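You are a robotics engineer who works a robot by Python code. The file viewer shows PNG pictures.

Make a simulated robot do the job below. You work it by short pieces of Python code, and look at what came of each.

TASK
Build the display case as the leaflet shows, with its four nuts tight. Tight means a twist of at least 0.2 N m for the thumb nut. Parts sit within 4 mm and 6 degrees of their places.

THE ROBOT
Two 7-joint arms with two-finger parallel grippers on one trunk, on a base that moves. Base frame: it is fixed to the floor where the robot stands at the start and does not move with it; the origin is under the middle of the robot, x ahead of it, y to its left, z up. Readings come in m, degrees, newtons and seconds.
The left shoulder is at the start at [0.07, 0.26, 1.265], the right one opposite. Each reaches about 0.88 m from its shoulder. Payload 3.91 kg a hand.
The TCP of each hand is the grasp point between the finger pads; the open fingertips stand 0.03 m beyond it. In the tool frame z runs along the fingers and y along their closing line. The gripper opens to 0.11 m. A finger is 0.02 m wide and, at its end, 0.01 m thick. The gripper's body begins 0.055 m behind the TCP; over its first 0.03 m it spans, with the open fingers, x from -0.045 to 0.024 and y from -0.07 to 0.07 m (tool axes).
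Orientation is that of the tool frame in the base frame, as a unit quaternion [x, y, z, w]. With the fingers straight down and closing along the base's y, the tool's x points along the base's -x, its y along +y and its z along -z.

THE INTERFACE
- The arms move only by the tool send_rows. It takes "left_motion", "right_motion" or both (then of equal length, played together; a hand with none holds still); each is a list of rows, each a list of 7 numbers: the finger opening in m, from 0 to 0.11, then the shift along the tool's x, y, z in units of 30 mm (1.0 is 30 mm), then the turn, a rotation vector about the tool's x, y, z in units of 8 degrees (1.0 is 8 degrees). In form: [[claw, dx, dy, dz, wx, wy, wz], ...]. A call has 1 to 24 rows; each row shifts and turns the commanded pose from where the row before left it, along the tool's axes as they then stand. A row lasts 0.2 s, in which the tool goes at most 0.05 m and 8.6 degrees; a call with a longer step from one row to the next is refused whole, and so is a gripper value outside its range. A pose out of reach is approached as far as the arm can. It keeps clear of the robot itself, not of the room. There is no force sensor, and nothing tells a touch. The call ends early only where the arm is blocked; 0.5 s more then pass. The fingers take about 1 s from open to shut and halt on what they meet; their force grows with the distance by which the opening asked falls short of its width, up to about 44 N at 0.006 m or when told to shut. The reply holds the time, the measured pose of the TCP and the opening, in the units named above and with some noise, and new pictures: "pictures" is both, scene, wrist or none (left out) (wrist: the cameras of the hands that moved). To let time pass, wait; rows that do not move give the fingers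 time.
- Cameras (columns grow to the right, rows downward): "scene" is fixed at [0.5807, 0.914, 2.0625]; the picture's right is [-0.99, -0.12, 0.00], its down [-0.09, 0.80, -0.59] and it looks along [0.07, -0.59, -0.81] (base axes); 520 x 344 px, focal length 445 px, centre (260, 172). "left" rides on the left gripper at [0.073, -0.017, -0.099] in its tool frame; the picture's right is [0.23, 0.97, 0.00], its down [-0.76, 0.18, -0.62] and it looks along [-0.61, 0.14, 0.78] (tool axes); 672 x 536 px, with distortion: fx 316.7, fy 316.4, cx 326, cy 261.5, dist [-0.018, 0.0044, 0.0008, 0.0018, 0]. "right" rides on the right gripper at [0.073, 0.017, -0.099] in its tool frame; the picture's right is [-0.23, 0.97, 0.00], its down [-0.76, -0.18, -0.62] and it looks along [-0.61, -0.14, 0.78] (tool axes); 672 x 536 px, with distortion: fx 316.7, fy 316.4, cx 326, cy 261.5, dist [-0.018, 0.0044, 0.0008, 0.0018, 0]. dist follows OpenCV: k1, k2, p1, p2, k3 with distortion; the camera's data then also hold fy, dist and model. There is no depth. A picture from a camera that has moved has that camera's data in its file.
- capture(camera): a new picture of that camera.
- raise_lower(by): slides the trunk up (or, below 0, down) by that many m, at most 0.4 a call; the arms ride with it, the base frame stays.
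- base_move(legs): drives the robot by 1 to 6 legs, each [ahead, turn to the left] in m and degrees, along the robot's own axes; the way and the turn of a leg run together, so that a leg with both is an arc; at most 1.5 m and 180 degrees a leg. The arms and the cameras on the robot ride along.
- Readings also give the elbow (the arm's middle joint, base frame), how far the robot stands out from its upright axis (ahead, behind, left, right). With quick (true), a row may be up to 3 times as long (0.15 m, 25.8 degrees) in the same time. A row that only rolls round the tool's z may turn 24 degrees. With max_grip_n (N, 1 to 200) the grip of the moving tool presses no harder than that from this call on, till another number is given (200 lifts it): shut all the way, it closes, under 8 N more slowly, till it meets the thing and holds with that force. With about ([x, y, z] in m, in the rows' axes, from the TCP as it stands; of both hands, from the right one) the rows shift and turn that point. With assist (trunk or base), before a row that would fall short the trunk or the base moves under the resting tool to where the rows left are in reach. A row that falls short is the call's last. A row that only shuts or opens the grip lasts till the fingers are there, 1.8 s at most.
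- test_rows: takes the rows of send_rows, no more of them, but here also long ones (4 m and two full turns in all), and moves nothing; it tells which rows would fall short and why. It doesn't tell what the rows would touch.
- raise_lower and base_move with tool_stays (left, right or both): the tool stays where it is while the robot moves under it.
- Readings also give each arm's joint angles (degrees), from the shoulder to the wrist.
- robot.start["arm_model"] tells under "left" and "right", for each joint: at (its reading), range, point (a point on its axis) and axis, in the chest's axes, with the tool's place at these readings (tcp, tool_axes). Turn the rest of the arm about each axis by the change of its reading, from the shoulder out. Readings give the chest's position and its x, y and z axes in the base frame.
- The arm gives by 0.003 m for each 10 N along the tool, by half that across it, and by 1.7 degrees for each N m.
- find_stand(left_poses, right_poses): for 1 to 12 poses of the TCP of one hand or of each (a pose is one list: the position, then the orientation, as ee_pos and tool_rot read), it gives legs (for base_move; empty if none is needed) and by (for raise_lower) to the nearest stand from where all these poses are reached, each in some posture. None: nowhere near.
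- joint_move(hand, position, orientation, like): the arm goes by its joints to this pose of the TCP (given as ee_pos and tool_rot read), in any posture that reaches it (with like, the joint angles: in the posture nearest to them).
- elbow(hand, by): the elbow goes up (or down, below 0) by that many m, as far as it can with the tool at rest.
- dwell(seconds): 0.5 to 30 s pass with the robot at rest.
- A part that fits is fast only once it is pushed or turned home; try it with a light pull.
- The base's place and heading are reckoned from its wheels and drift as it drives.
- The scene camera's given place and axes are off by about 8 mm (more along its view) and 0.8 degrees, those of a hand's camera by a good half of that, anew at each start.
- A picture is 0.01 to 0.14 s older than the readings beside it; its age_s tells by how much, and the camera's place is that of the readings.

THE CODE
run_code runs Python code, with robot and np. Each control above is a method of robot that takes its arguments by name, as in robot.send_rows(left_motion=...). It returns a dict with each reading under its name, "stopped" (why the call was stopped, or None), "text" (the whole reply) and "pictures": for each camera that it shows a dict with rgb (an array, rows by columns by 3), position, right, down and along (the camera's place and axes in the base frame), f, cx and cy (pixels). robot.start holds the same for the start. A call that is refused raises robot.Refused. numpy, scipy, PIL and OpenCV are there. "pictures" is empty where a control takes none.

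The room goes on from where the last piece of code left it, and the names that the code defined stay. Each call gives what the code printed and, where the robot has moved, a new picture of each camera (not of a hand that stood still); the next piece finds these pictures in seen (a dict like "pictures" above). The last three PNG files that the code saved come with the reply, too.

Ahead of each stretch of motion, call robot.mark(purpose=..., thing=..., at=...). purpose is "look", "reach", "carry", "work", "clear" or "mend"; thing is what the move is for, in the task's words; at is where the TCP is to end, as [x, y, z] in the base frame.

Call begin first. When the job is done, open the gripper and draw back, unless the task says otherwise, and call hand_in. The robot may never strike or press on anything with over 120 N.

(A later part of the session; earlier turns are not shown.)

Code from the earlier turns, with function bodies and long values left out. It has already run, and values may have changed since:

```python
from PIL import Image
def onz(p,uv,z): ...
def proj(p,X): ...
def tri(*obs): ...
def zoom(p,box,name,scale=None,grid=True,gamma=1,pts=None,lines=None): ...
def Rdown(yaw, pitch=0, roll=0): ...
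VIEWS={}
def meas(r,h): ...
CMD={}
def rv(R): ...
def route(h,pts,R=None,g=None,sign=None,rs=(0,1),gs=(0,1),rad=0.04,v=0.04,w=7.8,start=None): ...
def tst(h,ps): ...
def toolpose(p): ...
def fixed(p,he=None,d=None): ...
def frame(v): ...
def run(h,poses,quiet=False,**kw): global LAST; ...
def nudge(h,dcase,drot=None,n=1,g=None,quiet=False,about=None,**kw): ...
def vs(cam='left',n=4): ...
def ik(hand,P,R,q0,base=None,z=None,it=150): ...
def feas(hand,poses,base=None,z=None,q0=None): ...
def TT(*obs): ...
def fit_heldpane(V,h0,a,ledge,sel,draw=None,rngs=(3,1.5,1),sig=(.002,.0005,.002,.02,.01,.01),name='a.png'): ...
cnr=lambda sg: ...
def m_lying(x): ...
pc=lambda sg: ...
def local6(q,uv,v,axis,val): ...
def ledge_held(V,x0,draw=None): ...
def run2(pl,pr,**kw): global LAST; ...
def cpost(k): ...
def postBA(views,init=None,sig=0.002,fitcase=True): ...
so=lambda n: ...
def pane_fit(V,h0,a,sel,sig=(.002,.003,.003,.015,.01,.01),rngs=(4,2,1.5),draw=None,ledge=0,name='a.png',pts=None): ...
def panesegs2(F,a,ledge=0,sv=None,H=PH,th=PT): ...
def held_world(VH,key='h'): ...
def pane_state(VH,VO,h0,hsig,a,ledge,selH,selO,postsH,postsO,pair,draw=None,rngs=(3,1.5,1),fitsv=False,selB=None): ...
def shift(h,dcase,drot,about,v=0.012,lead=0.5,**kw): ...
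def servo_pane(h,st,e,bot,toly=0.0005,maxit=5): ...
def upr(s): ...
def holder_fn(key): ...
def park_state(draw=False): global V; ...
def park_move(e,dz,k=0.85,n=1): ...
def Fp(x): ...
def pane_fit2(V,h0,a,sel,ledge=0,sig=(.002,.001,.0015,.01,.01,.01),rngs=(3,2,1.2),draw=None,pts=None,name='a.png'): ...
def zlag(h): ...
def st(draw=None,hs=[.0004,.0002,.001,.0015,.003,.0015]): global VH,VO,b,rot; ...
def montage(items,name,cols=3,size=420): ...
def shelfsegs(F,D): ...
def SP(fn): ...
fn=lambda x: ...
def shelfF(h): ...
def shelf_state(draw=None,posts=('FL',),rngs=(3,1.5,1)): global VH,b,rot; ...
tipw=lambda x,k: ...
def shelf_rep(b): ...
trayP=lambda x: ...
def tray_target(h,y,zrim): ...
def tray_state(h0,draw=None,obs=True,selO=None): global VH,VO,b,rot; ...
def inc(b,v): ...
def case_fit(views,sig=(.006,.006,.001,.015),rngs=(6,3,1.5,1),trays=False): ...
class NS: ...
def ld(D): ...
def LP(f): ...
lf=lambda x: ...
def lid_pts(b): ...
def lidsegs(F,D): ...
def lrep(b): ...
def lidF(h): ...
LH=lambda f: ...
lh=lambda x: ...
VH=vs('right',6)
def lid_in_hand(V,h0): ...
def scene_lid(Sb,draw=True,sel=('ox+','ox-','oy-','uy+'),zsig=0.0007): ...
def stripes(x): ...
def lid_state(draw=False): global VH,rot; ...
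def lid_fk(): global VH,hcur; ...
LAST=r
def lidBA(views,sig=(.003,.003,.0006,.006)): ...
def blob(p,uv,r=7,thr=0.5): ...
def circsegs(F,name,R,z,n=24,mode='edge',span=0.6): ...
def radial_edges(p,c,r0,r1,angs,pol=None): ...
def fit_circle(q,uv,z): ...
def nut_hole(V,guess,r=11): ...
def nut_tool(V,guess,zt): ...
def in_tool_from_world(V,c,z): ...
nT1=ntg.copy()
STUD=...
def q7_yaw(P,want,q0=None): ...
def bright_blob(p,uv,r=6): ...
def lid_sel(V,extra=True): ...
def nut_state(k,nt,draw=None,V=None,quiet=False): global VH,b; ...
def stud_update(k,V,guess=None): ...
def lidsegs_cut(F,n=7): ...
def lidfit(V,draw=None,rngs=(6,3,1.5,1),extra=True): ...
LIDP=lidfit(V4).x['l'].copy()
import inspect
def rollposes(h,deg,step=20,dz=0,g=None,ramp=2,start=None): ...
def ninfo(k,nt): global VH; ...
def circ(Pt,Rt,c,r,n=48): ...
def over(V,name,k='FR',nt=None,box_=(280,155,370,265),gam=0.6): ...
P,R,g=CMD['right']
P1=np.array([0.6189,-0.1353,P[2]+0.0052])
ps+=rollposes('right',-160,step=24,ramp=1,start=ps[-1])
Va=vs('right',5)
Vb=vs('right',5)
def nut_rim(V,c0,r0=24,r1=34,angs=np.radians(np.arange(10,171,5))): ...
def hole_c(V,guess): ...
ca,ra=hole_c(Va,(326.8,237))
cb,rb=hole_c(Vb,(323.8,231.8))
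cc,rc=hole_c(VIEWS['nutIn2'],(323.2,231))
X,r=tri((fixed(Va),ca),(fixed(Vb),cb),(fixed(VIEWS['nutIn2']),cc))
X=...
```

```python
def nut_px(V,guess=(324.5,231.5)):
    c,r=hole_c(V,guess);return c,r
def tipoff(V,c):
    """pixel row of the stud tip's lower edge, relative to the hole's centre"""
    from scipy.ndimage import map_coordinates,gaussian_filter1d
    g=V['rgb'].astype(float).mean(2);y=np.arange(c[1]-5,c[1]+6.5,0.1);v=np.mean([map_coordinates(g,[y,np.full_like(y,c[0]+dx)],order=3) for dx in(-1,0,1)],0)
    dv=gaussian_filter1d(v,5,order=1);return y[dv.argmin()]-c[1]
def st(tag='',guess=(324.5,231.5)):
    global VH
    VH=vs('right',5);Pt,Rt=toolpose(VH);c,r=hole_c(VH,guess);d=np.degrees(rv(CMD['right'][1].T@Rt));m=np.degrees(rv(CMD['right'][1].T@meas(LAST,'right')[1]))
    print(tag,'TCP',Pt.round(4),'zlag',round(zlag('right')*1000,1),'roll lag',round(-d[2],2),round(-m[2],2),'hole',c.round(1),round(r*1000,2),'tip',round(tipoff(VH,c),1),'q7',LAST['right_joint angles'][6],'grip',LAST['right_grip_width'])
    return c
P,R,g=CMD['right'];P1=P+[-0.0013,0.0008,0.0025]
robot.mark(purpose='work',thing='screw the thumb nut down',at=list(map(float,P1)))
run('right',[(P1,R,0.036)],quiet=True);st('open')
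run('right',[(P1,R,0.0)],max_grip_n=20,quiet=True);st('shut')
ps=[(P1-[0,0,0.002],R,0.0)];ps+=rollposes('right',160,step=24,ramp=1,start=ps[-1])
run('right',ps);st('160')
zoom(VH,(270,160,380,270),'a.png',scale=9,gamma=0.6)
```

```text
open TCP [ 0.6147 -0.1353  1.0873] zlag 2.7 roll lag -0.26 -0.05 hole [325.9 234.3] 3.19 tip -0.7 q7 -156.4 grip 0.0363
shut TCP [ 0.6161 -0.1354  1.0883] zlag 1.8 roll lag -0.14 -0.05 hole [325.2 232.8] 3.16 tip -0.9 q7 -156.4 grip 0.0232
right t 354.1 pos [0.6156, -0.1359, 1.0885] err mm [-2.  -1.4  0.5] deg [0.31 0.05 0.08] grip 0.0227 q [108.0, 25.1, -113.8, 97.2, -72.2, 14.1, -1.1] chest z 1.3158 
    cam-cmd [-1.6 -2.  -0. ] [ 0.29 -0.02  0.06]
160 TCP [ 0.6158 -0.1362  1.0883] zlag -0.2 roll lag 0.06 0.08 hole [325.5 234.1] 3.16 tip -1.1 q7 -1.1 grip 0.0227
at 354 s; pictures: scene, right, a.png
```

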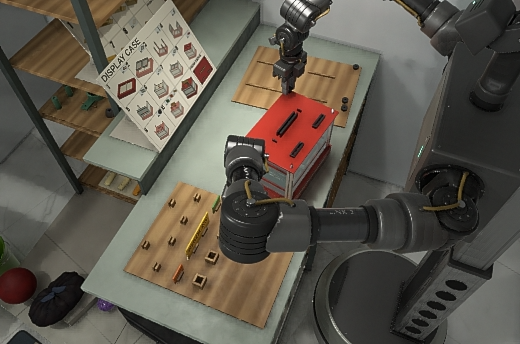

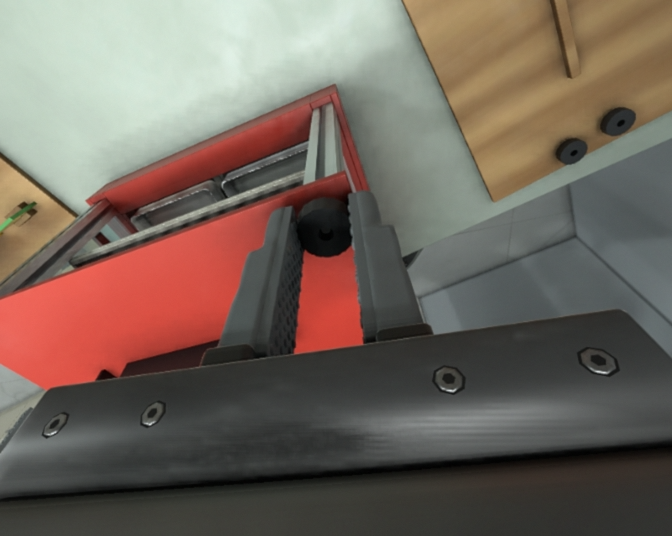

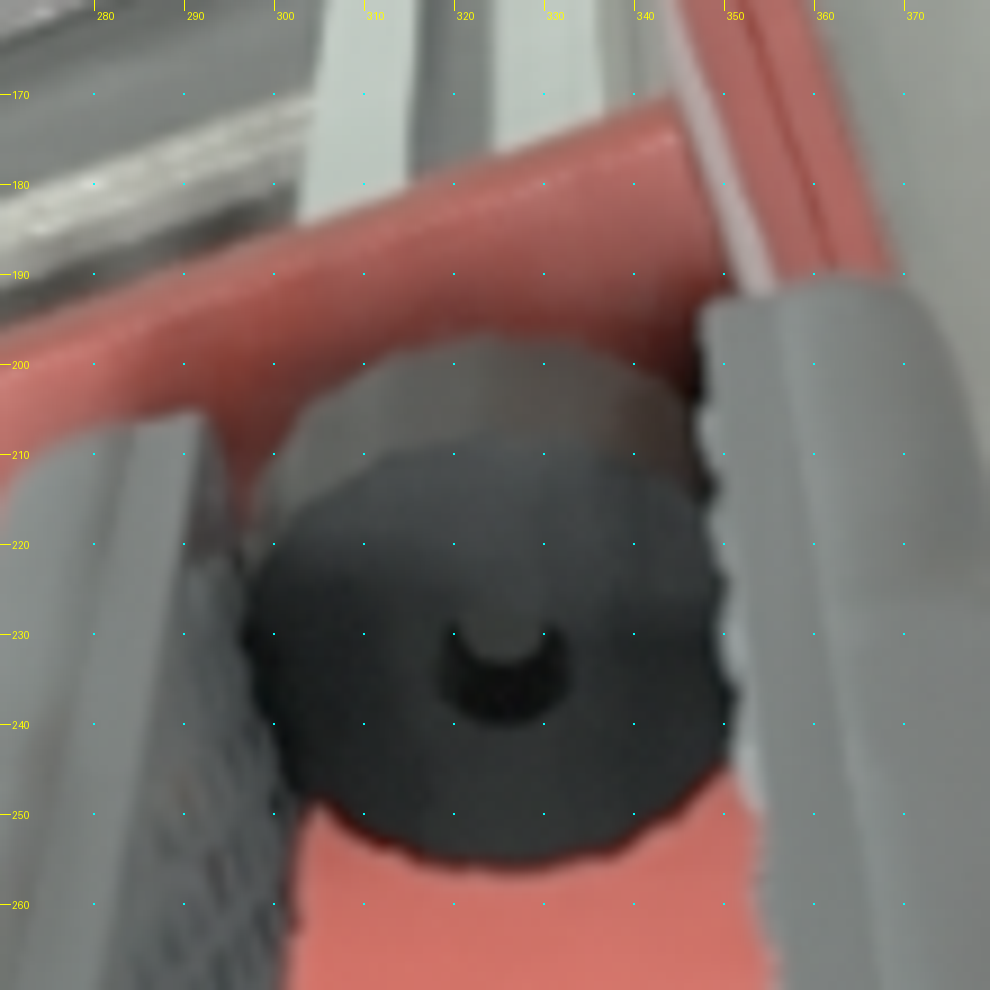

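```python
print('Va tip',tipoff(Va,ca),'Vb',tipoff(Vb,cb),'in2',tipoff(VIEWS['nutIn2'],cc))
P,R,g=CMD['right']
ps=[(P-[0,0,0.001],R,0.0)];ps+=rollposes('right',162,step=24,ramp=1,start=ps[-1])
run('right',ps);st('322')
zoom(VH,(270,160,380,270),'a.png',scale=9,gamma=0.6)
```

```text
Va tip -1.7000000000001876 Vb -1.200000000000216 in2 -1.500000000000199
right t 356.3 pos [0.6154, -0.134, 1.0878] err mm [-2.2  0.5  0.8] deg [0.33 0.17 0.03] grip 0.0225 q [108.2, 24.9, -114.2, 97.2, -71.8, 14.3, 161.1] chest z 1.3154 
    cam-cmd [-2.4 -0.7 -0.1] [ 0.27  0.19 -0.11]
322 TCP [ 0.6153 -0.1346  1.0874] zlag -0.3 roll lag -0.11 0.03 hole [325.4 234. ] 3.12 tip -0.5 q7 161.1 grip 0.0225
at 356 s; pictures: scene, right, a.png
```

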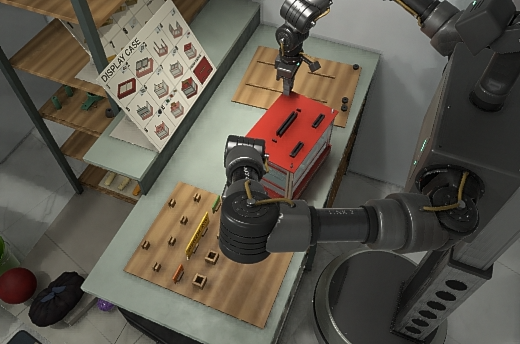

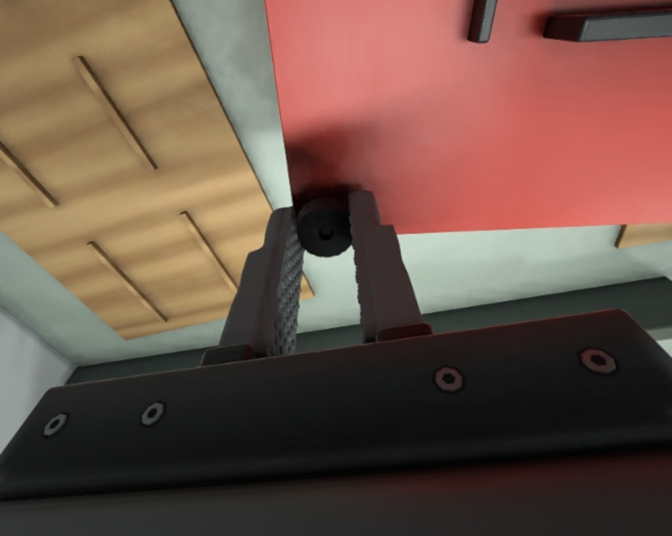

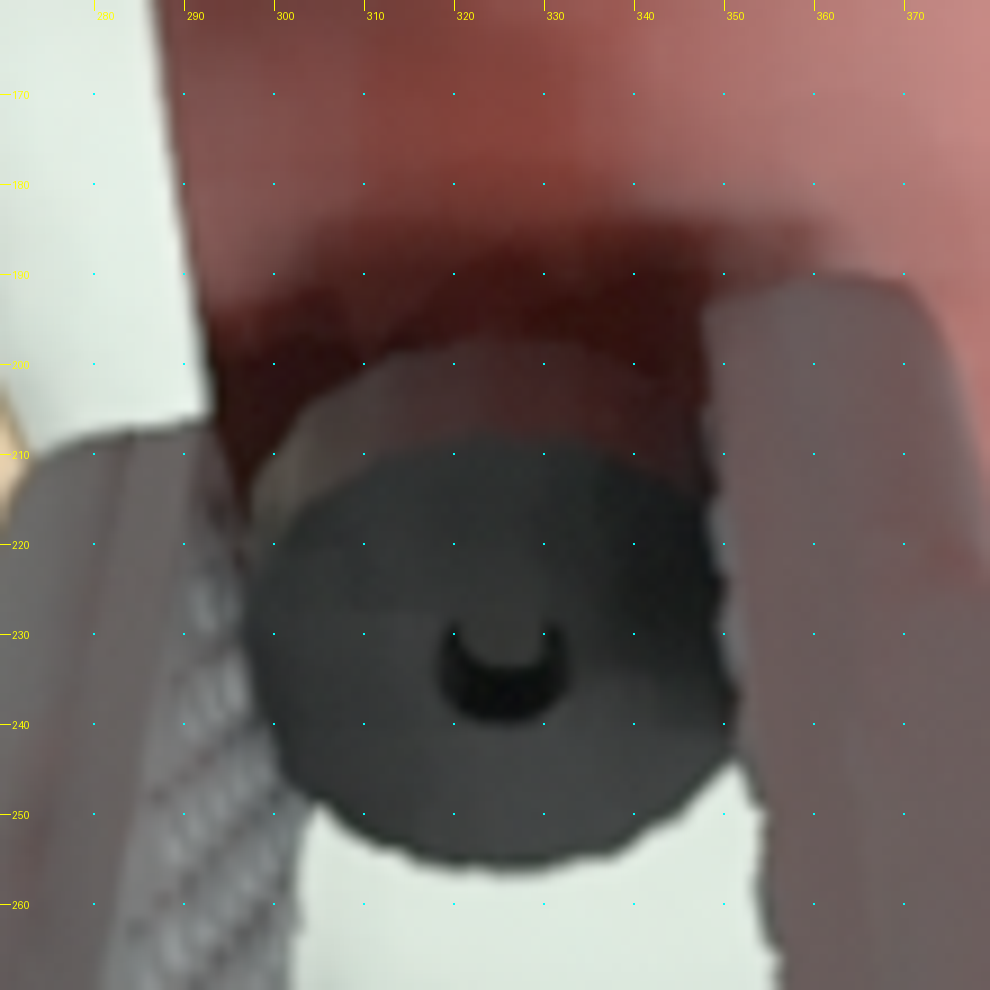

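```python
def stroke(deg=322,back=322,gopen=0.034,F=20,dP=None,tag='',guess=(325.4,232.5)):
    P,R,g=CMD['right']
    ps=[(P,R,gopen)]
    if dP is not None: ps.append((P+np.array(dP),R,gopen))
    ps+=rollposes('right',-back,step=24,ramp=1,start=ps[-1])
    run('right',ps,quiet=True);c=st(tag+' open',guess)
    P,R,g=CMD['right'];ps=[(P,R,0.0)];ps+=rollposes('right',deg,step=24,ramp=1,start=ps[-1])
    run('right',ps,quiet=True,max_grip_n=F);return st(tag+' end ',c)
stroke(dP=[0,0,0.001],tag='s2')
zoom(VH,(270,160,380,270),'a.png',scale=9,gamma=0.6)
```

```text
s2 open TCP [ 0.6154 -0.135   1.0866] zlag 1.5 roll lag -0.01 0.05 hole [325.9 232.6] 3.21 tip 0.3 q7 -156.5 grip 0.0334
s2 end  TCP [ 0.6164 -0.1357  1.0863] zlag 1.8 roll lag -0.19 -0.2 hole [324.7 232.7] 3.12 tip 0.8 q7 160.7 grip 0.0225
at 365 s; pictures: scene, a.png
```

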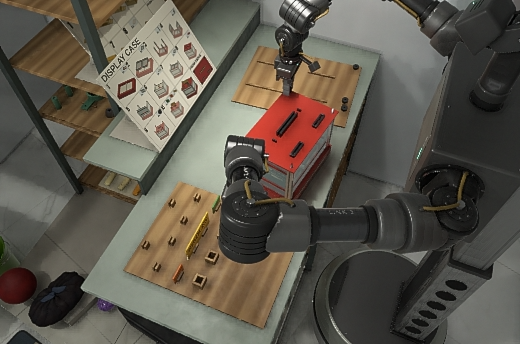

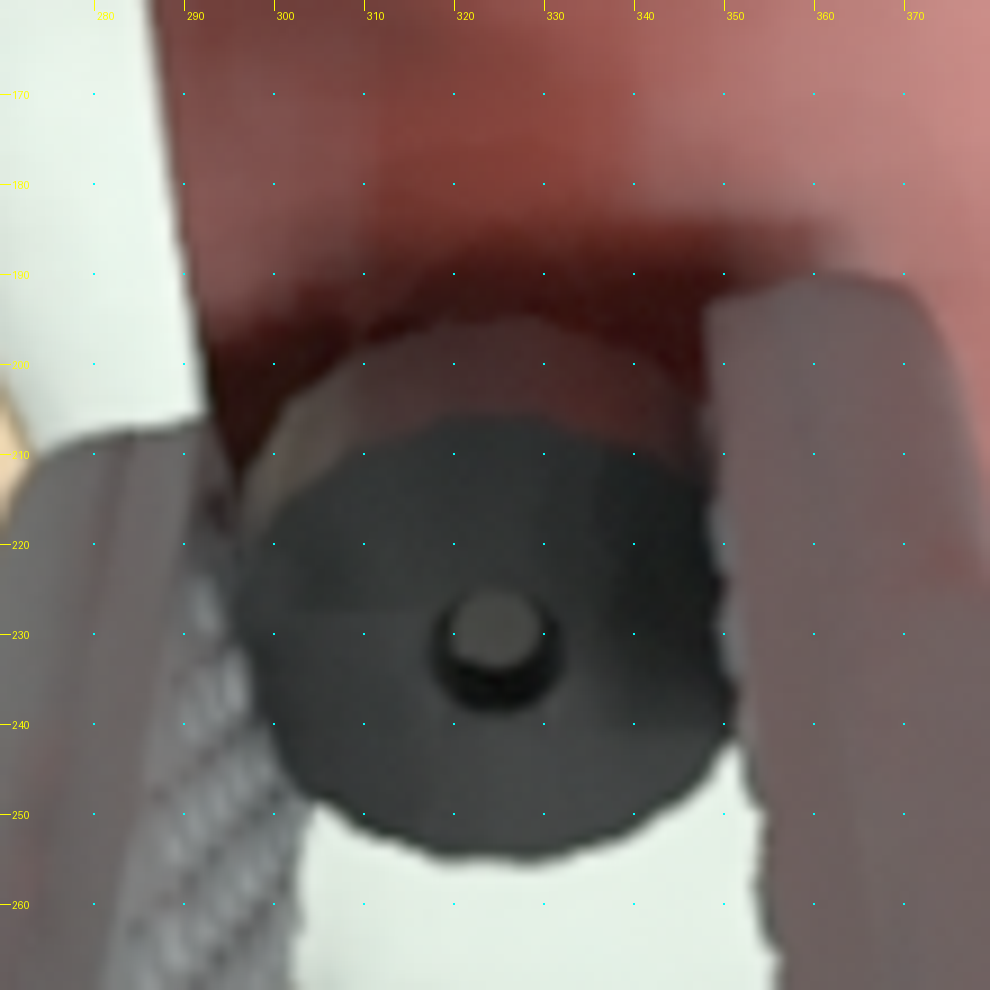

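```python
stroke(tag='s3',guess=(325.4,231.5))
zoom(VH,(270,160,380,270),'a.png',scale=9,gamma=0.6)
```

```text
s3 open TCP [ 0.6163 -0.1349  1.0862] zlag 1.9 roll lag 0.14 0.31 hole [323.1 233. ] 3.14 tip 1.3 q7 -157.1 grip 0.0345
s3 end  TCP [ 0.616  -0.135   1.0857] zlag 2.3 roll lag -0.13 0.03 hole [325.  231.7] 2.97 tip 2.1 q7 160.8 grip 0.0224
at 373 s; pictures: scene, a.png
```

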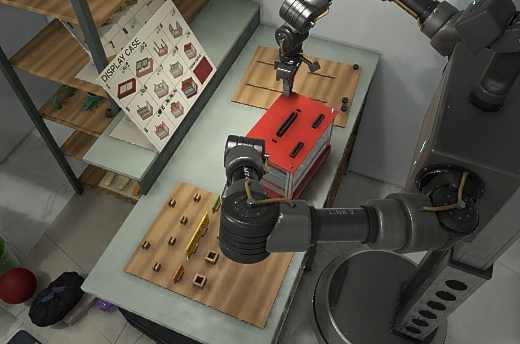

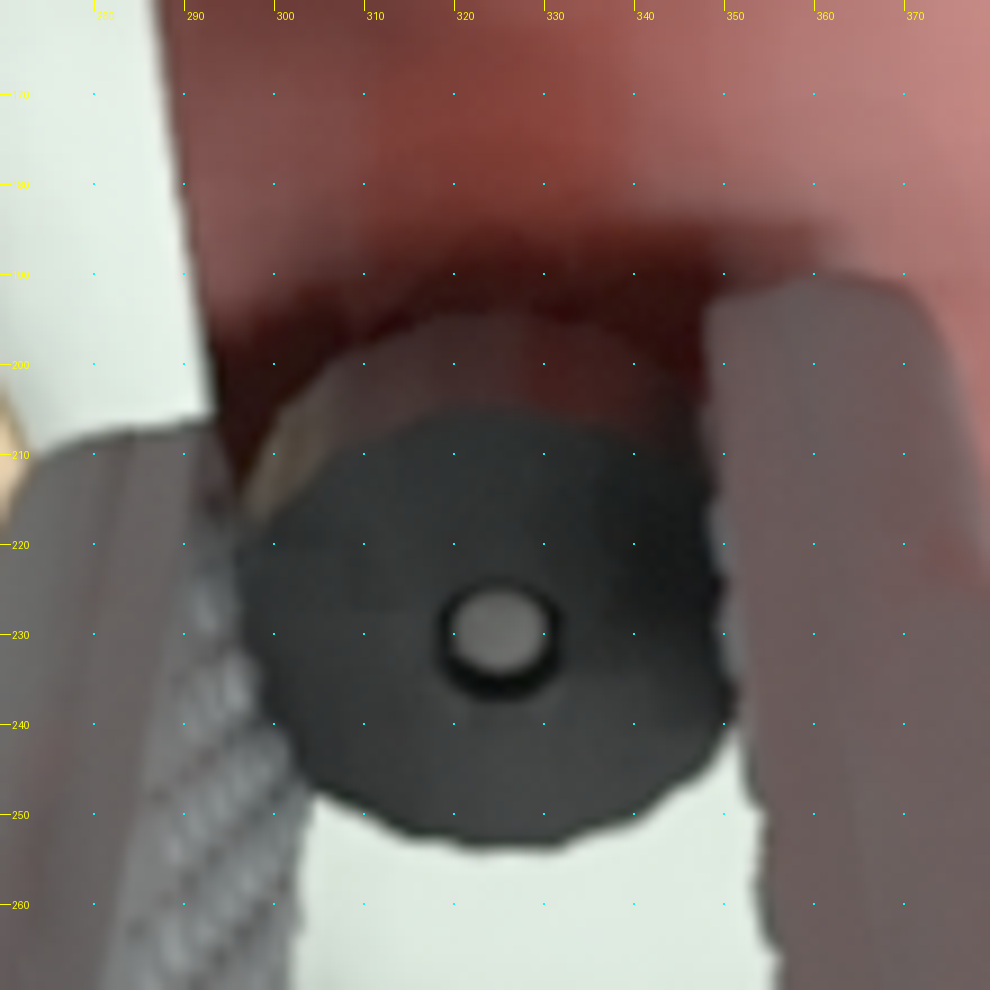

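```python
def regrip(back=322,gopen=0.034,dP=None,tag='',guess=(325.4,231.5)):
    P,R,g=CMD['right'];ps=[(P,R,gopen)]
    if dP is not None: ps.append((P+np.array(dP),R,gopen))
    ps+=rollposes('right',-back,step=24,ramp=1,start=ps[-1])
    run('right',ps,quiet=True);return st(tag+' open',guess)
def turn(deg,F=None,shut=False,tag='',guess=(325.2,231),step=24):
    P,R,g=CMD['right'];ps=[(P,R,0.0)] if shut else []
    ps+=rollposes('right',deg,step=step,ramp=1,g=0.0)
    run('right',ps,quiet=True,**({'max_grip_n':F} if F else {}));c=st(tag,guess)
    d=np.degrees(rv(CMD['right'][1].T@toolpose(VH)[1]))[2];m=np.degrees(rv(CMD['right'][1].T@meas(LAST,'right')[1]))[2]
    return -(d+m)/2
regrip(tag='s4')
for i,dg in enumerate((144,90,88)):
    lag=turn(dg,F=16,shut=(i==0),tag='s4.%d'%i)
    if lag>0.3: break
zoom(VH,(270,160,380,270),'a.png',scale=9,gamma=0.6)
```

```text
s4 open TCP [ 0.6169 -0.1339  1.0873] zlag 0.8 roll lag 0.16 0.21 hole [322.1 230.4] 3.11 tip 2.6 q7 -157.1 grip 0.0347
s4.0 TCP [ 0.6172 -0.136   1.0874] zlag 0.7 roll lag -0.27 -0.29 hole [325. 230.] 2.92 tip 2.6 q7 -17.1 grip 0.0228
s4.1 TCP [ 0.6161 -0.1352  1.0862] zlag 1.8 roll lag -0.05 -0.02 hole [324.9 229.2] 3.15 tip 3.7 q7 73.2 grip 0.0228
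s4.2 TCP [ 0.6145 -0.1353  1.086 ] zlag 2.0 roll lag -0.39 -0.33 hole [324.9 229.8] 2.97 tip 3.3 q7 161.1 grip 0.0228
at 383 s; pictures: scene, a.png
```

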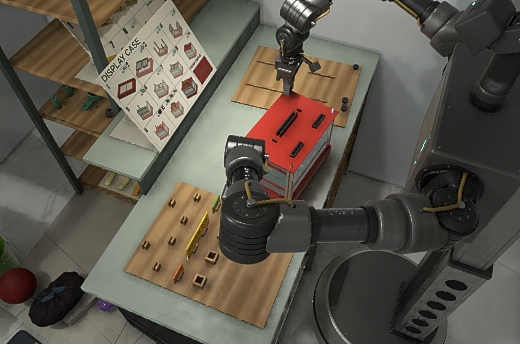

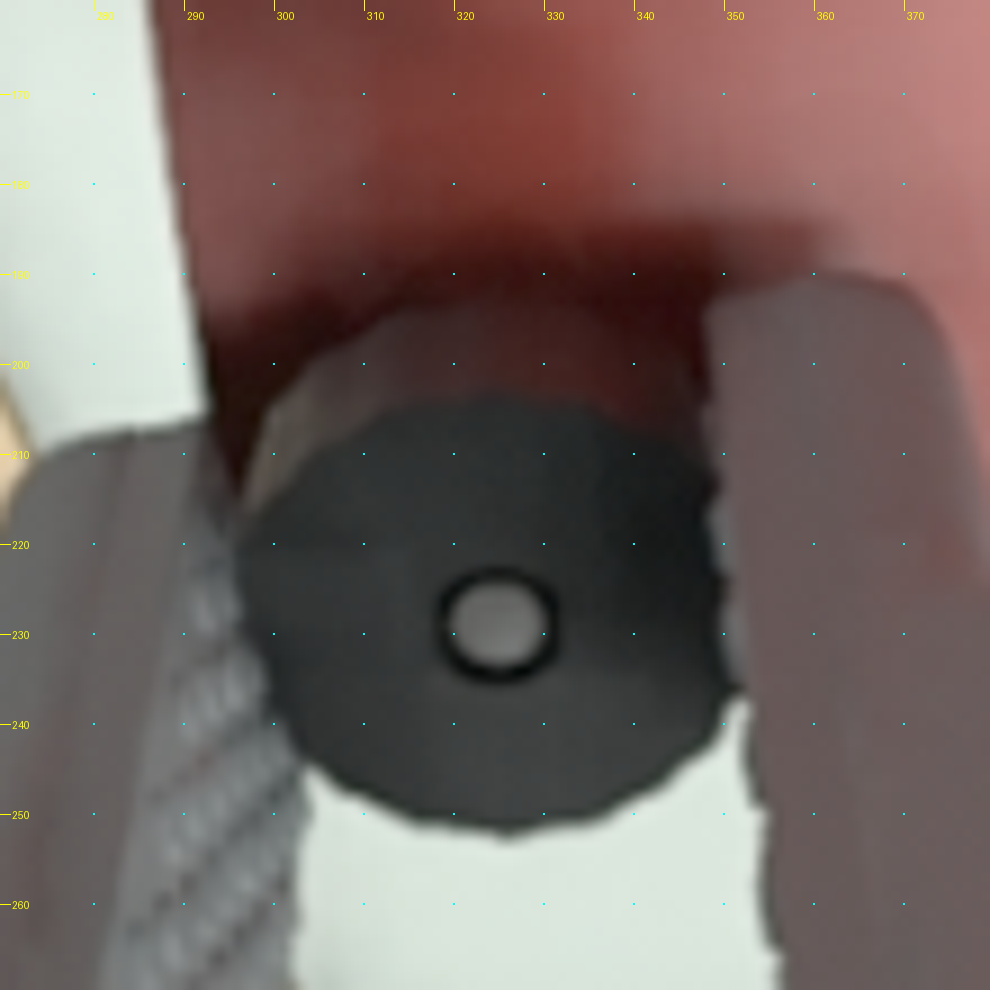

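```python
regrip(tag='s5',guess=(324.5,229))
for i,dg in enumerate((96,48,48,48,48)):
    lag=turn(dg,F=16,shut=(i==0),tag='s5.%d'%i,guess=(325,229));VIEWS['s5_%d'%i]=VH
    if lag>0.25: break
zoom(VH,(270,160,380,270),'a.png',scale=9,gamma=0.6)
```

```text
s5 open TCP [ 0.6158 -0.1359  1.0866] zlag 1.4 roll lag 0.04 0.15 hole [326.5 228.1] 3.09 tip 3.8 q7 -156.0 grip 0.0337
s5.0 TCP [ 0.6159 -0.1359  1.0869] zlag 1.2 roll lag 0.22 0.28 hole [325.  229.7] 3.17 tip 4.0 q7 -64.1 grip 0.0227
at 390 s; pictures: scene, right, a.png
```

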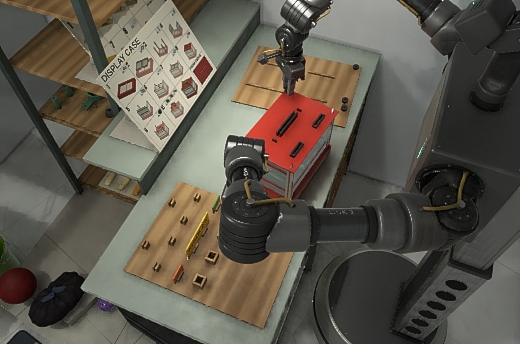

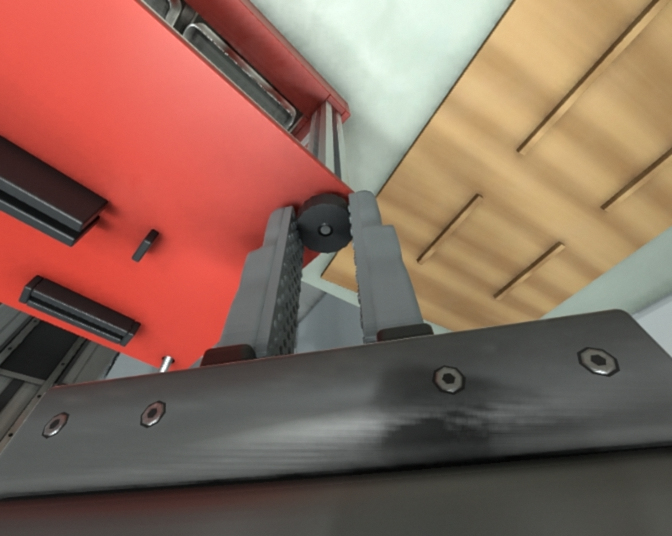

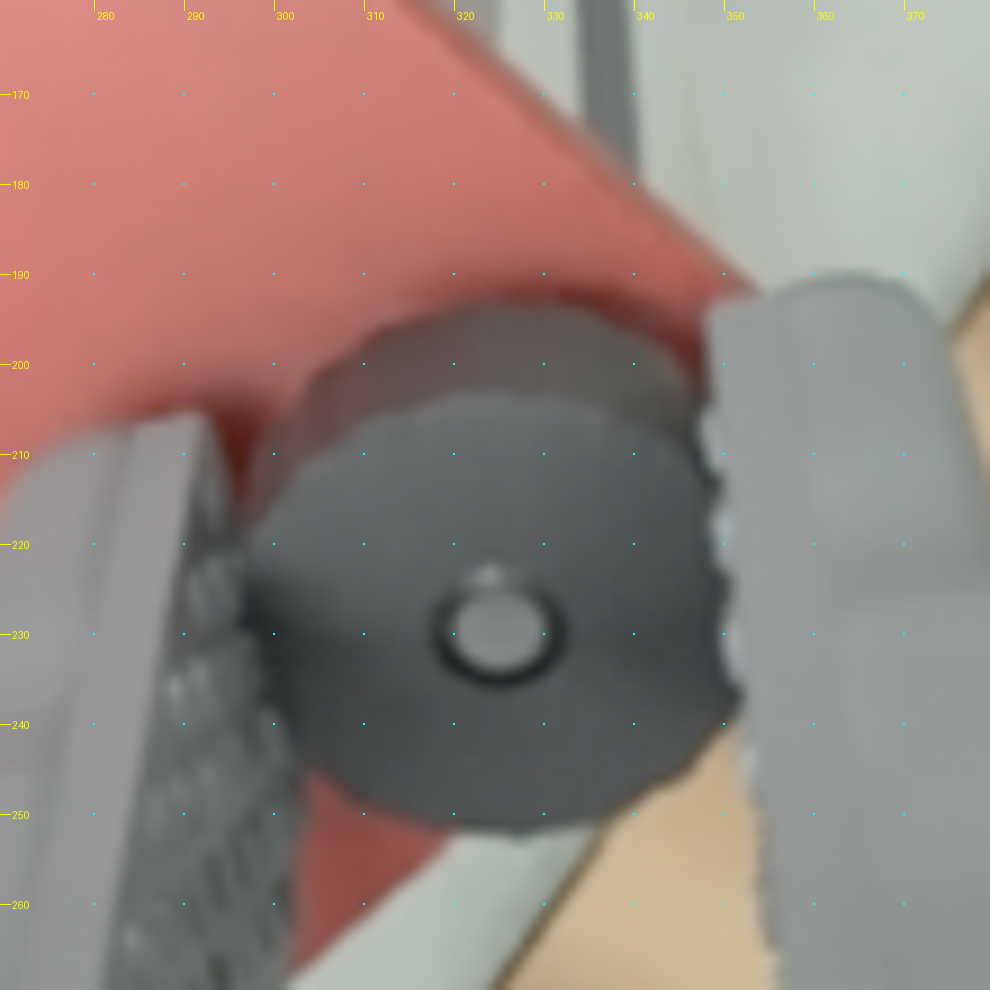

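```python
Vs=[VH]
for i,dg in enumerate((40,40)):
    lag=turn(dg,tag='s5.%d'%(i+1),guess=(325,229),step=20);Vs.append(VH)
    if lag>0.45: break
def mont(Vs,box_=(285,185,365,260),name='a.png',scale=6,gamma=0.55):
    ims=[]
    for V in Vs: zoom(V,box_,'tmp_.png',scale=scale,gamma=gamma,grid=False);ims.append(np.array(Image.open('tmp_.png')))
    import os;os.remove('tmp_.png')
    n=min(3,len(ims))
    while len(ims)%n: ims.append(ims[0]*0)
    Image.fromarray(np.vstack([np.hstack(ims[i:i+n]) for i in range(0,len(ims),n)])).save(name)
mont(Vs)
```

```text
s5.1 TCP [ 0.6151 -0.135   1.0879] zlag 0.1 roll lag -0.36 -0.21 hole [324.9 229.7] 3.15 tip 4.1 q7 -24.9 grip 0.0227
s5.2 TCP [ 0.6156 -0.136   1.0875] zlag 0.5 roll lag 0.09 0.25 hole [325.  229.9] 3.09 tip 3.9 q7 15.7 grip 0.0227
at 392 s; pictures: scene, right, a.png
```

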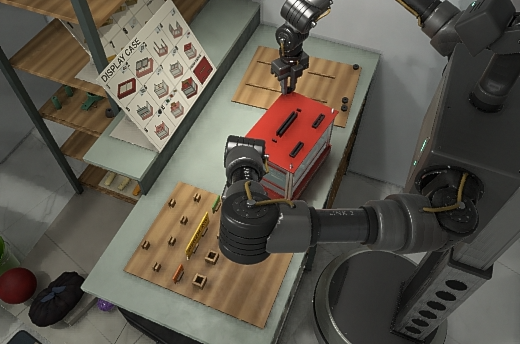

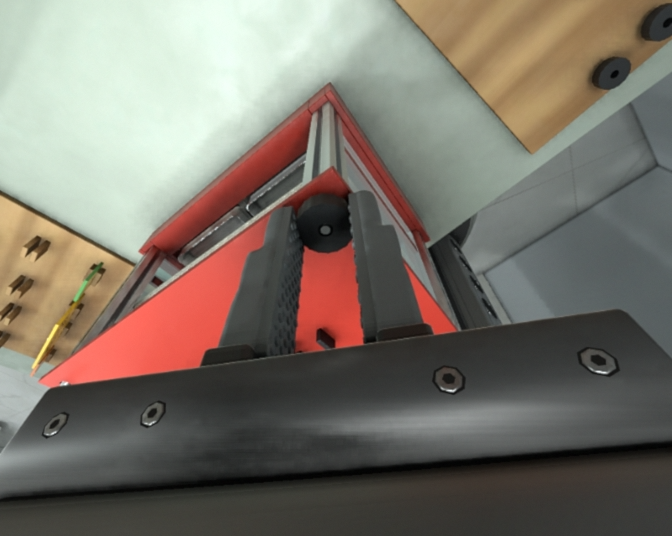

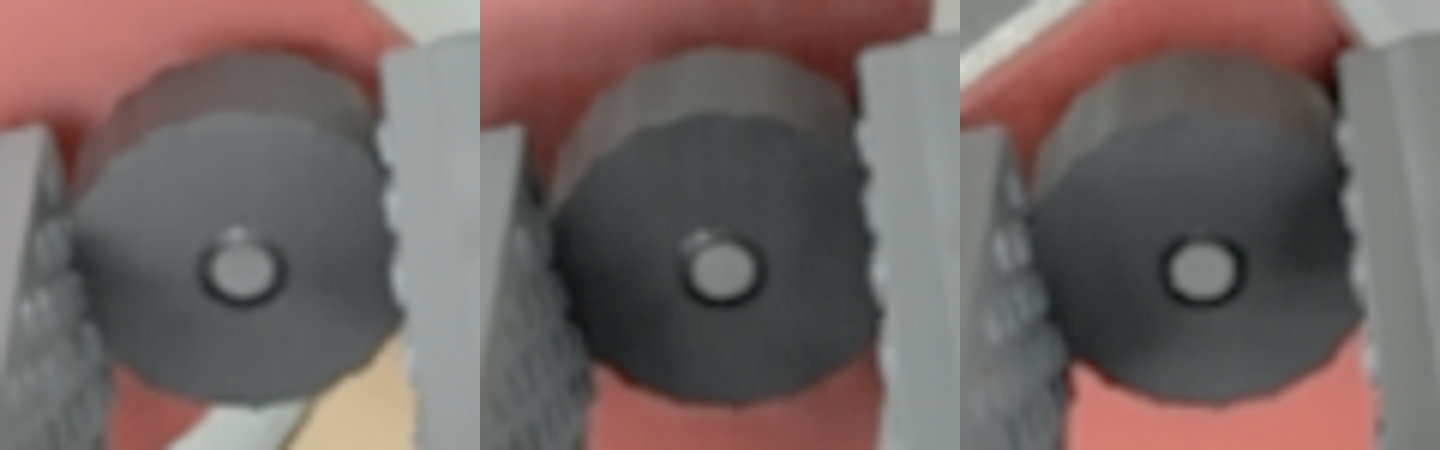

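```python
Vs=[VH]
for i,dg in enumerate((40,40)):
    lag=turn(dg,tag='s5.%d'%(i+3),guess=(325,229),step=20);Vs.append(VH)
    if lag>0.45: break
mont(Vs)
```

```text
s5.3 TCP [ 0.6155 -0.136   1.0873] zlag 0.8 roll lag 0.05 0.19 hole [325.1 229.8] 3.18 tip 4.1 q7 55.5 grip 0.0234
s5.4 TCP [ 0.6155 -0.1358  1.0883] zlag -0.3 roll lag 0.03 0.11 hole [325.3 228.9] 3.08 tip 4.0 q7 95.1 grip 0.0227
at 395 s; pictures: scene, right, a.png
```

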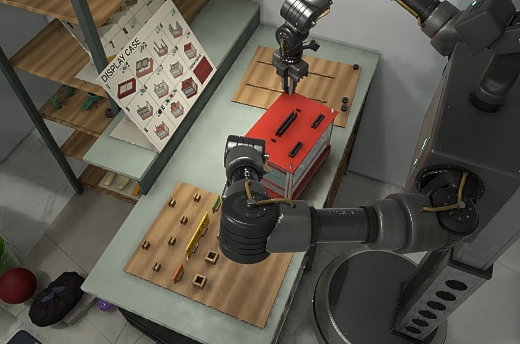

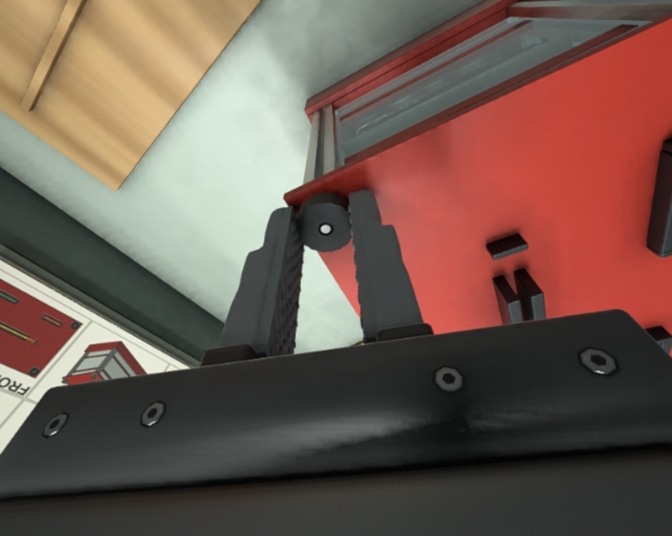

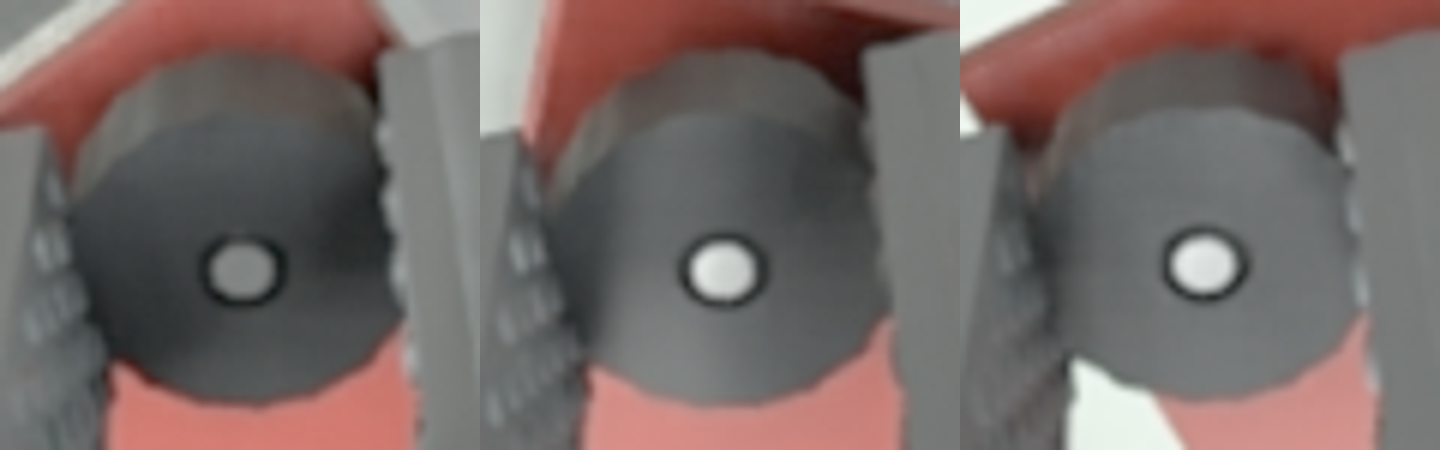

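```python
def rimprof(V,c,a0=40,a1=140):
    from scipy.ndimage import map_coordinates,gaussian_filter1d
    q=fixed(V);Pt,Rt=toolpose(V);z=Pt[2]-0.0225;X0=onz(q,c,z);out=[];rgb=V['rgb'].astype(float)
    for a in np.arange(a0,a1+.1,2.0):
        d=-Rt[:,0]*np.sin(np.radians(a))+Rt[:,1]*np.cos(np.radians(a));d[2]=0
        r=np.arange(0.0108,0.0142,0.00004);uv=proj(q,X0+r[:,None]*d)
        v=np.stack([map_coordinates(rgb[...,k],[uv[:,1],uv[:,0]],order=3) for k in range(3)],1)
        dv=np.linalg.norm(gaussian_filter1d(v,5,order=1,axis=0),axis=1);i=dv[4:-4].argmax()+4;out.append((a,r[i]*1000,dv[i]))
    return np.array(out)
def phase(V,c,N,**kw):
    p=rimprof(V,c,**kw);a=np.radians(p[:,0]);A=np.c_[np.ones(len(a)),np.cos(a),np.sin(a),np.cos(N*a),np.sin(N*a)]
    w=np.ones(len(a))
    for it in range(4):
        s=np.linalg.lstsq(A*w[:,None],p[:,1]*w,rcond=None)[0];r=p[:,1]-A@s;w=1/np.sqrt(1+(r/0.08)**2)
    return np.degrees(np.arctan2(s[4],s[3]))/N,np.hypot(s[3],s[4]),np.median(np.abs(r))
for N in (12,14,16,18,20,24): print(N,[np.round(phase(V,c,N,a0=25,a1=155),3) for V,c in ((Va,ca),(Vb,cb))])
ks=[k for k in VIEWS if k.startswith('v') and k[1:].isdigit()][-9:]
for k in ks:
    V=VIEWS[k];c,_=hole_c(V,(325,229.5));print(k,V['q'][6],V['grip'],[np.round(phase(V,c,N),2) for N in (16,18,20)])
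```

```text
12 [array([-6.142,  0.072,  0.093]), array([-13.759,   0.012,   0.094])]
14 [array([0.983, 0.054, 0.084]), array([-7.834,  0.074,  0.078])]
16 [array([-9.64 ,  0.11 ,  0.052]), array([-6.936,  0.08 ,  0.088])]
18 [array([2.65 , 0.136, 0.044]), array([3.519, 0.145, 0.062])]
20 [array([-8.612,  0.046,  0.091]), array([-5.735,  0.046,  0.089])]
24 [array([-1.777,  0.036,  0.088]), array([-5.153,  0.058,  0.091])]
v169 -17.1 0.0228 [array([-11.02,   0.11,   0.05]), array([2.37, 0.1 , 0.09]), array([8.62, 0.07, 0.11])]
v170 73.2 0.0228 [array([11.07,  0.09,  0.06]), array([1.81, 0.08, 0.06]), array([-8.06,  0.08,  0.07])]
v171 161.1 0.0228 [array([-11.21,   0.1 ,   0.04]), array([1.93, 0.09, 0.06]), array([-8.9 ,  0.09,  0.06])]
v172 -156.0 0.0337 [array([-6.54,  0.12,  0.04]), array([3.33, 0.13, 0.04]), array([-7.55,  0.03,  0.07])]
v173 -64.1 0.0227 [array([8.21, 0.13, 0.07]), array([-3.87,  0.15,  0.05]), array([8.29, 0.07, 0.07])]
v174 -24.9 0.0227 [array([5.33, 0.09, 0.07]), array([-2.62,  0.09,  0.06]), array([7.81, 0.11, 0.06])]
v175 15.7 0.0227 [array([8.45, 0.11, 0.04]), array([-2.93,  0.1 ,  0.04]), array([6.79, 0.04, 0.06])]
v176 55.5 0.0234 [array([1.36, 0.09, 0.05]), array([-9.48,  0.11,  0.03]), array([1.73, 0.06, 0.05])]
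v177 95.1 0.0227 [array([3.82, 0.1 , 0.04]), array([-8.55,  0.1 ,  0.04]), array([-0.54,  0.06,  0.05])]
at 395 s; pictures: none, as the robot has not moved
```

```python
robot.mark(purpose='work',thing='tighten the thumb nut',at=list(map(float,CMD['right'][0])))
Vs=[VH]
for i,dg in enumerate((7,7,7)):
    lag=turn(dg,F=30,shut=(i==0),tag='t%d'%i,guess=(325,229),step=20);Vs.append(VH)
    c,_=hole_c(VH,(325,229.5));print('   ',[np.round(phase(VH,c,N),2) for N in (16,17,18)])
    if lag>0.8: break
mont(Vs)
```

```text
t0 TCP [ 0.6152 -0.1359  1.0882] zlag -0.2 roll lag 0.33 0.49 hole [325.3 228.8] 3.13 tip 4.0 q7 101.6 grip 0.0224
    [array([-0.04,  0.08,  0.06]), array([6.61, 0.11, 0.05]), array([-8.7 ,  0.11,  0.06])]
t1 TCP [ 0.6153 -0.1356  1.0882] zlag -0.2 roll lag 0.48 0.63 hole [325.2 228.6] 3.12 tip 4.2 q7 108.7 grip 0.0225
    [array([-1.46,  0.08,  0.06]), array([5.06, 0.09, 0.04]), array([-9.63,  0.1 ,  0.04])]
t2 TCP [ 0.6151 -0.1358  1.0879] zlag 0.1 roll lag 0.81 0.81 hole [325.3 228.8] 3.11 tip 4.1 q7 115.5 grip 0.0225
    [array([-4.5 ,  0.16,  0.05]), array([1.82, 0.17, 0.06]), array([7.4 , 0.13, 0.09])]
at 397 s; pictures: scene, right, a.png
```

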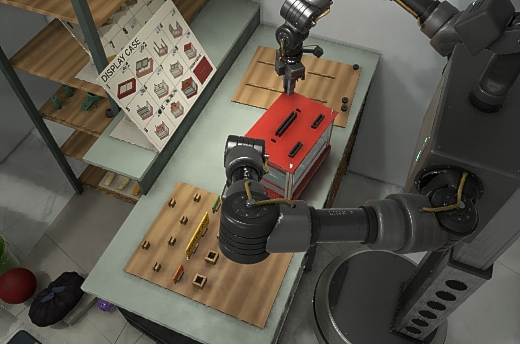

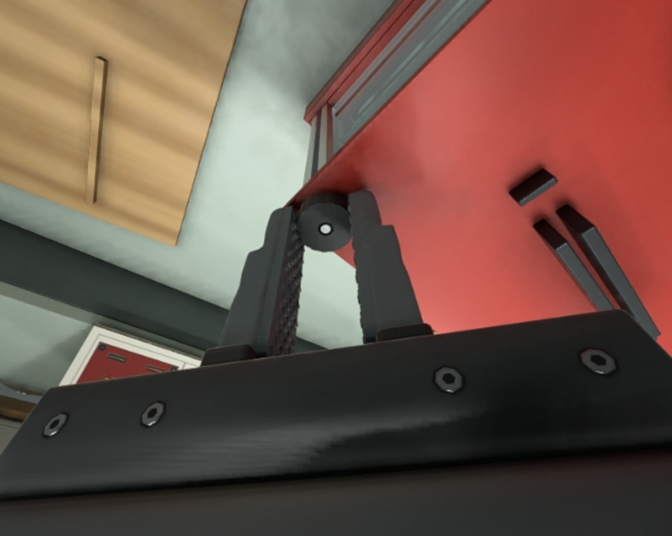

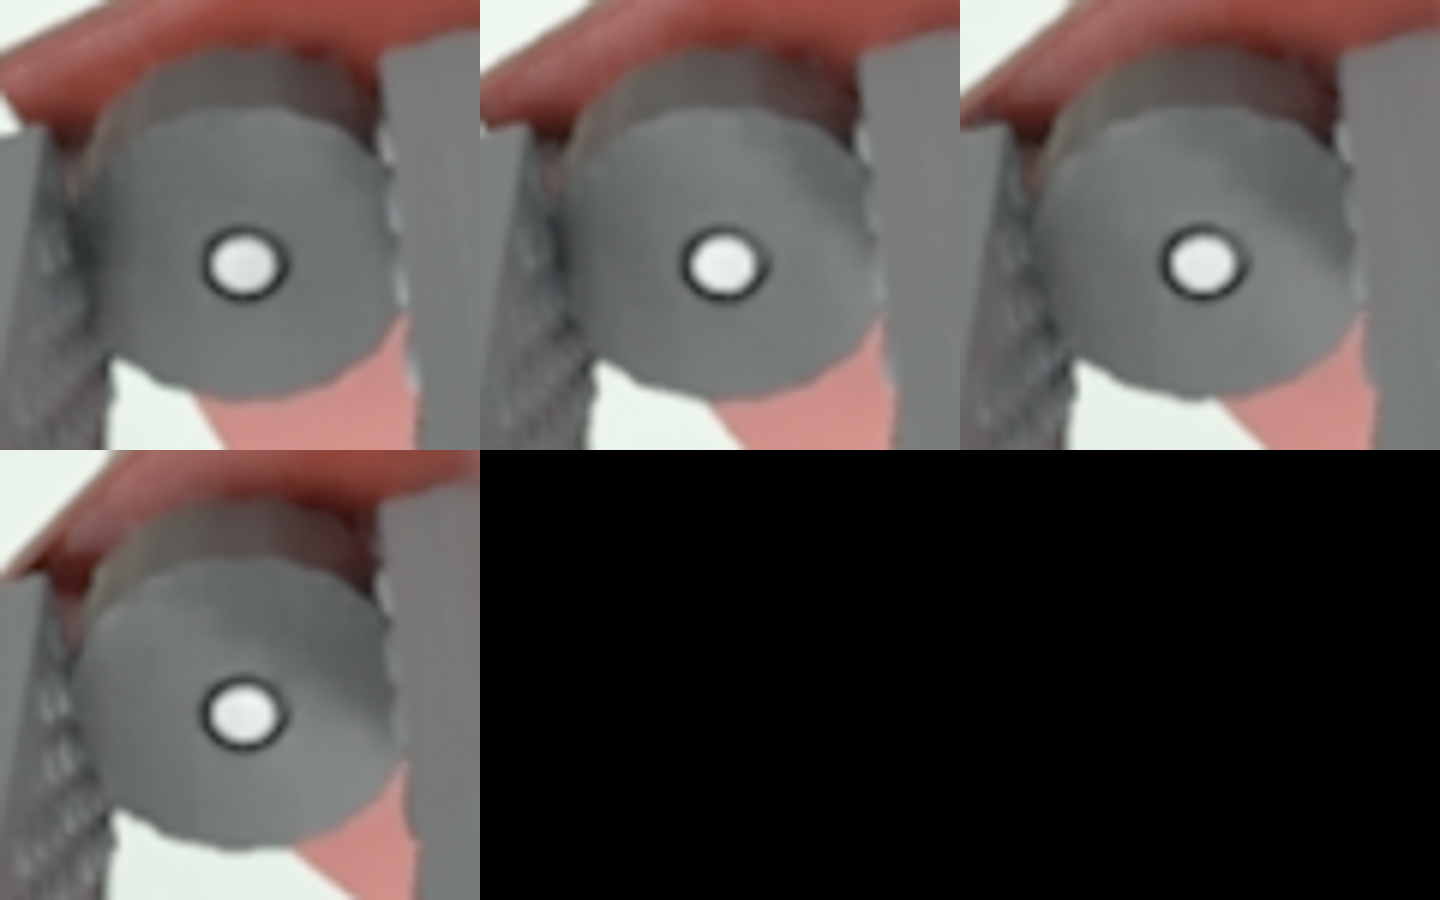

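```python
VT=VH;VIEWS['tightFR']=VT
P,R,g=CMD['right']
robot.mark(purpose='clear',thing='let go of the tight thumb nut',at=list(map(float,P)))
run('right',[(P,R,0.036)],quiet=True,max_grip_n=200);c=st('open',(325,229))
VO=VH
def rimR(V,c,z):
    from scipy.ndimage import map_coordinates,gaussian_filter1d
    q=fixed(V);Pt,Rt=toolpose(V);X0=onz(q,c,z);out=[];rgb=V['rgb'].astype(float)
    for a in np.arange(45,135.1,2.0):
        d=-Rt[:,0]*np.sin(np.radians(a))+Rt[:,1]*np.cos(np.radians(a));d[2]=0
        r=np.arange(0.0105,0.0142,0.00004);uv=proj(q,X0+r[:,None]*d)
        v=np.stack([map_coordinates(rgb[...,k],[uv[:,1],uv[:,0]],order=3) for k in range(3)],1)
        dv=np.linalg.norm(gaussian_filter1d(v,5,order=1,axis=0),axis=1);i=dv[4:-4].argmax()+4;out.append(r[i])
    return np.median(out)
print('R tight',rimR(VO,c,1.0641),rimR(VT,hole_c(VT,(325,229))[0],1.0641),'start',rimR(Va,ca,1.0681),rimR(Vb,cb,1.0681),rimR(VIEWS['nutIn2'],cc,1.0681))
for k in ['nut1','nut2','nut3']:
    V=VIEWS[k];print(k,toolpose(V)[0].round(4),V['q'])
# nut positions on the board with the corrected top height
V=VIEWS['nut1']
for gpx in ((347,233),(367,273)):
    c,ax=nut_hole(V,gpx,r=6);print(c,onz(fixed(V),c,0.8621))
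V=VIEWS['keepv147']
for gpx in ((98,165),(97,197),(77,298)):
    print(onz(fixed(V),blob(V,gpx,3),0.8621))
```

```text
open TCP [ 0.6135 -0.1355  1.0875] zlag 0.5 roll lag -0.26 -0.27 hole [323.2 230.5] 3.06 tip 3.8 q7 116.5 grip 0.0362
R tight 0.011900000000000004 0.012020000000000005 start 0.012020000000000005 0.012120000000000006 0.011980000000000005
nut1 [ 0.4209 -0.2208  0.9649] [97.7, 52.3, -123.3, 127.7, -65.3, -12.1, -109.1]
nut2 [ 0.4195 -0.2247  0.8791] [84.4, 50.9, -124.0, 117.7, -56.1, -20.1, -119.2]
nut3 [ 0.4182 -0.2228  0.9189] [90.0, 52.0, -123.9, 122.7, -60.3, -17.7, -114.8]
[347.231 233.581] [ 0.4074 -0.2782  0.8621]
[366.9998 278.5879] [ 0.4024 -0.3251  0.8621]
[ 0.4115 -0.2782  0.8621]
[ 0.4085 -0.32    0.8621]
[ 0.3722 -0.5058  0.8621]
at 398 s; pictures: scene, right
```

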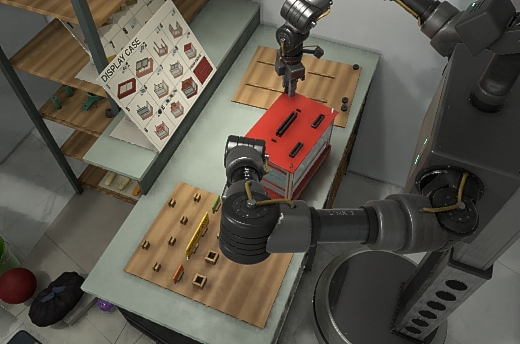

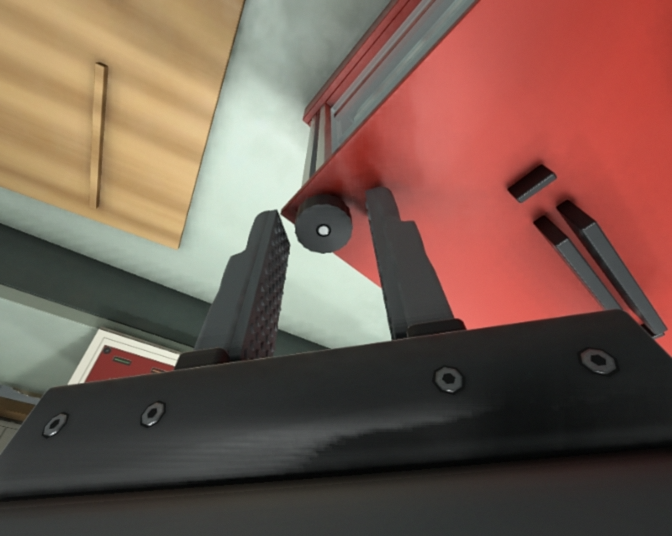

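```python
NH=0.015;NR_=0.012;NTOP=0.8621;AX=np.array([-0.001,-0.0001])
P,R,g=CMD['right'];N2=np.array([0.409,-0.279,0.935])
ps=route('right',[P+[0,0,0.035],np.array([0.47,-0.275,1.10]),N2+[0,0,0.05],N2],R=Rdown(75),g=0.036,rs=(0.08,0.85),rad=0.05)
tst('right',ps);print(len(ps))
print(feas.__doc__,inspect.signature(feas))
for k in ('NR','NL','FL'):
    S=frame(LIDP)(STUD[k])+[0,0,0.024]
    for yaw in (200,230):
        q2,er,mg,j,el=ik('right',S,Rdown(yaw),VIEWS['nut1']['q'][:6]+[-60],None,None,it=200);print(k,yaw,np.round(q2,0),er,mg,j,np.round(el,2))
```

```text
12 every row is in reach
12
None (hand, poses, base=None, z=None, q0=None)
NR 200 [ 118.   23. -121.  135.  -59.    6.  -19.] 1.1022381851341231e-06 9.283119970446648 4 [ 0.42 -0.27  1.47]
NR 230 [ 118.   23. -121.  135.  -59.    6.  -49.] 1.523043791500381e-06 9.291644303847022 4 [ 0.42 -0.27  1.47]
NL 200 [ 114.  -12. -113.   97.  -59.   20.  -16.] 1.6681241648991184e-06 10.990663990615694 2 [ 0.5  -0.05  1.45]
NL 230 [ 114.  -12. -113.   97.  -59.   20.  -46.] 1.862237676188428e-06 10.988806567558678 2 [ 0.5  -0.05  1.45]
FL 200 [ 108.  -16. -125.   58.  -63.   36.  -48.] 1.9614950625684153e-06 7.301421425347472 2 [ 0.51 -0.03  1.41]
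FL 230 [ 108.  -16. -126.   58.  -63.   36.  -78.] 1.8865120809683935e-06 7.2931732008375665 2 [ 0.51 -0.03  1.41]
at 398 s; pictures: scene
```

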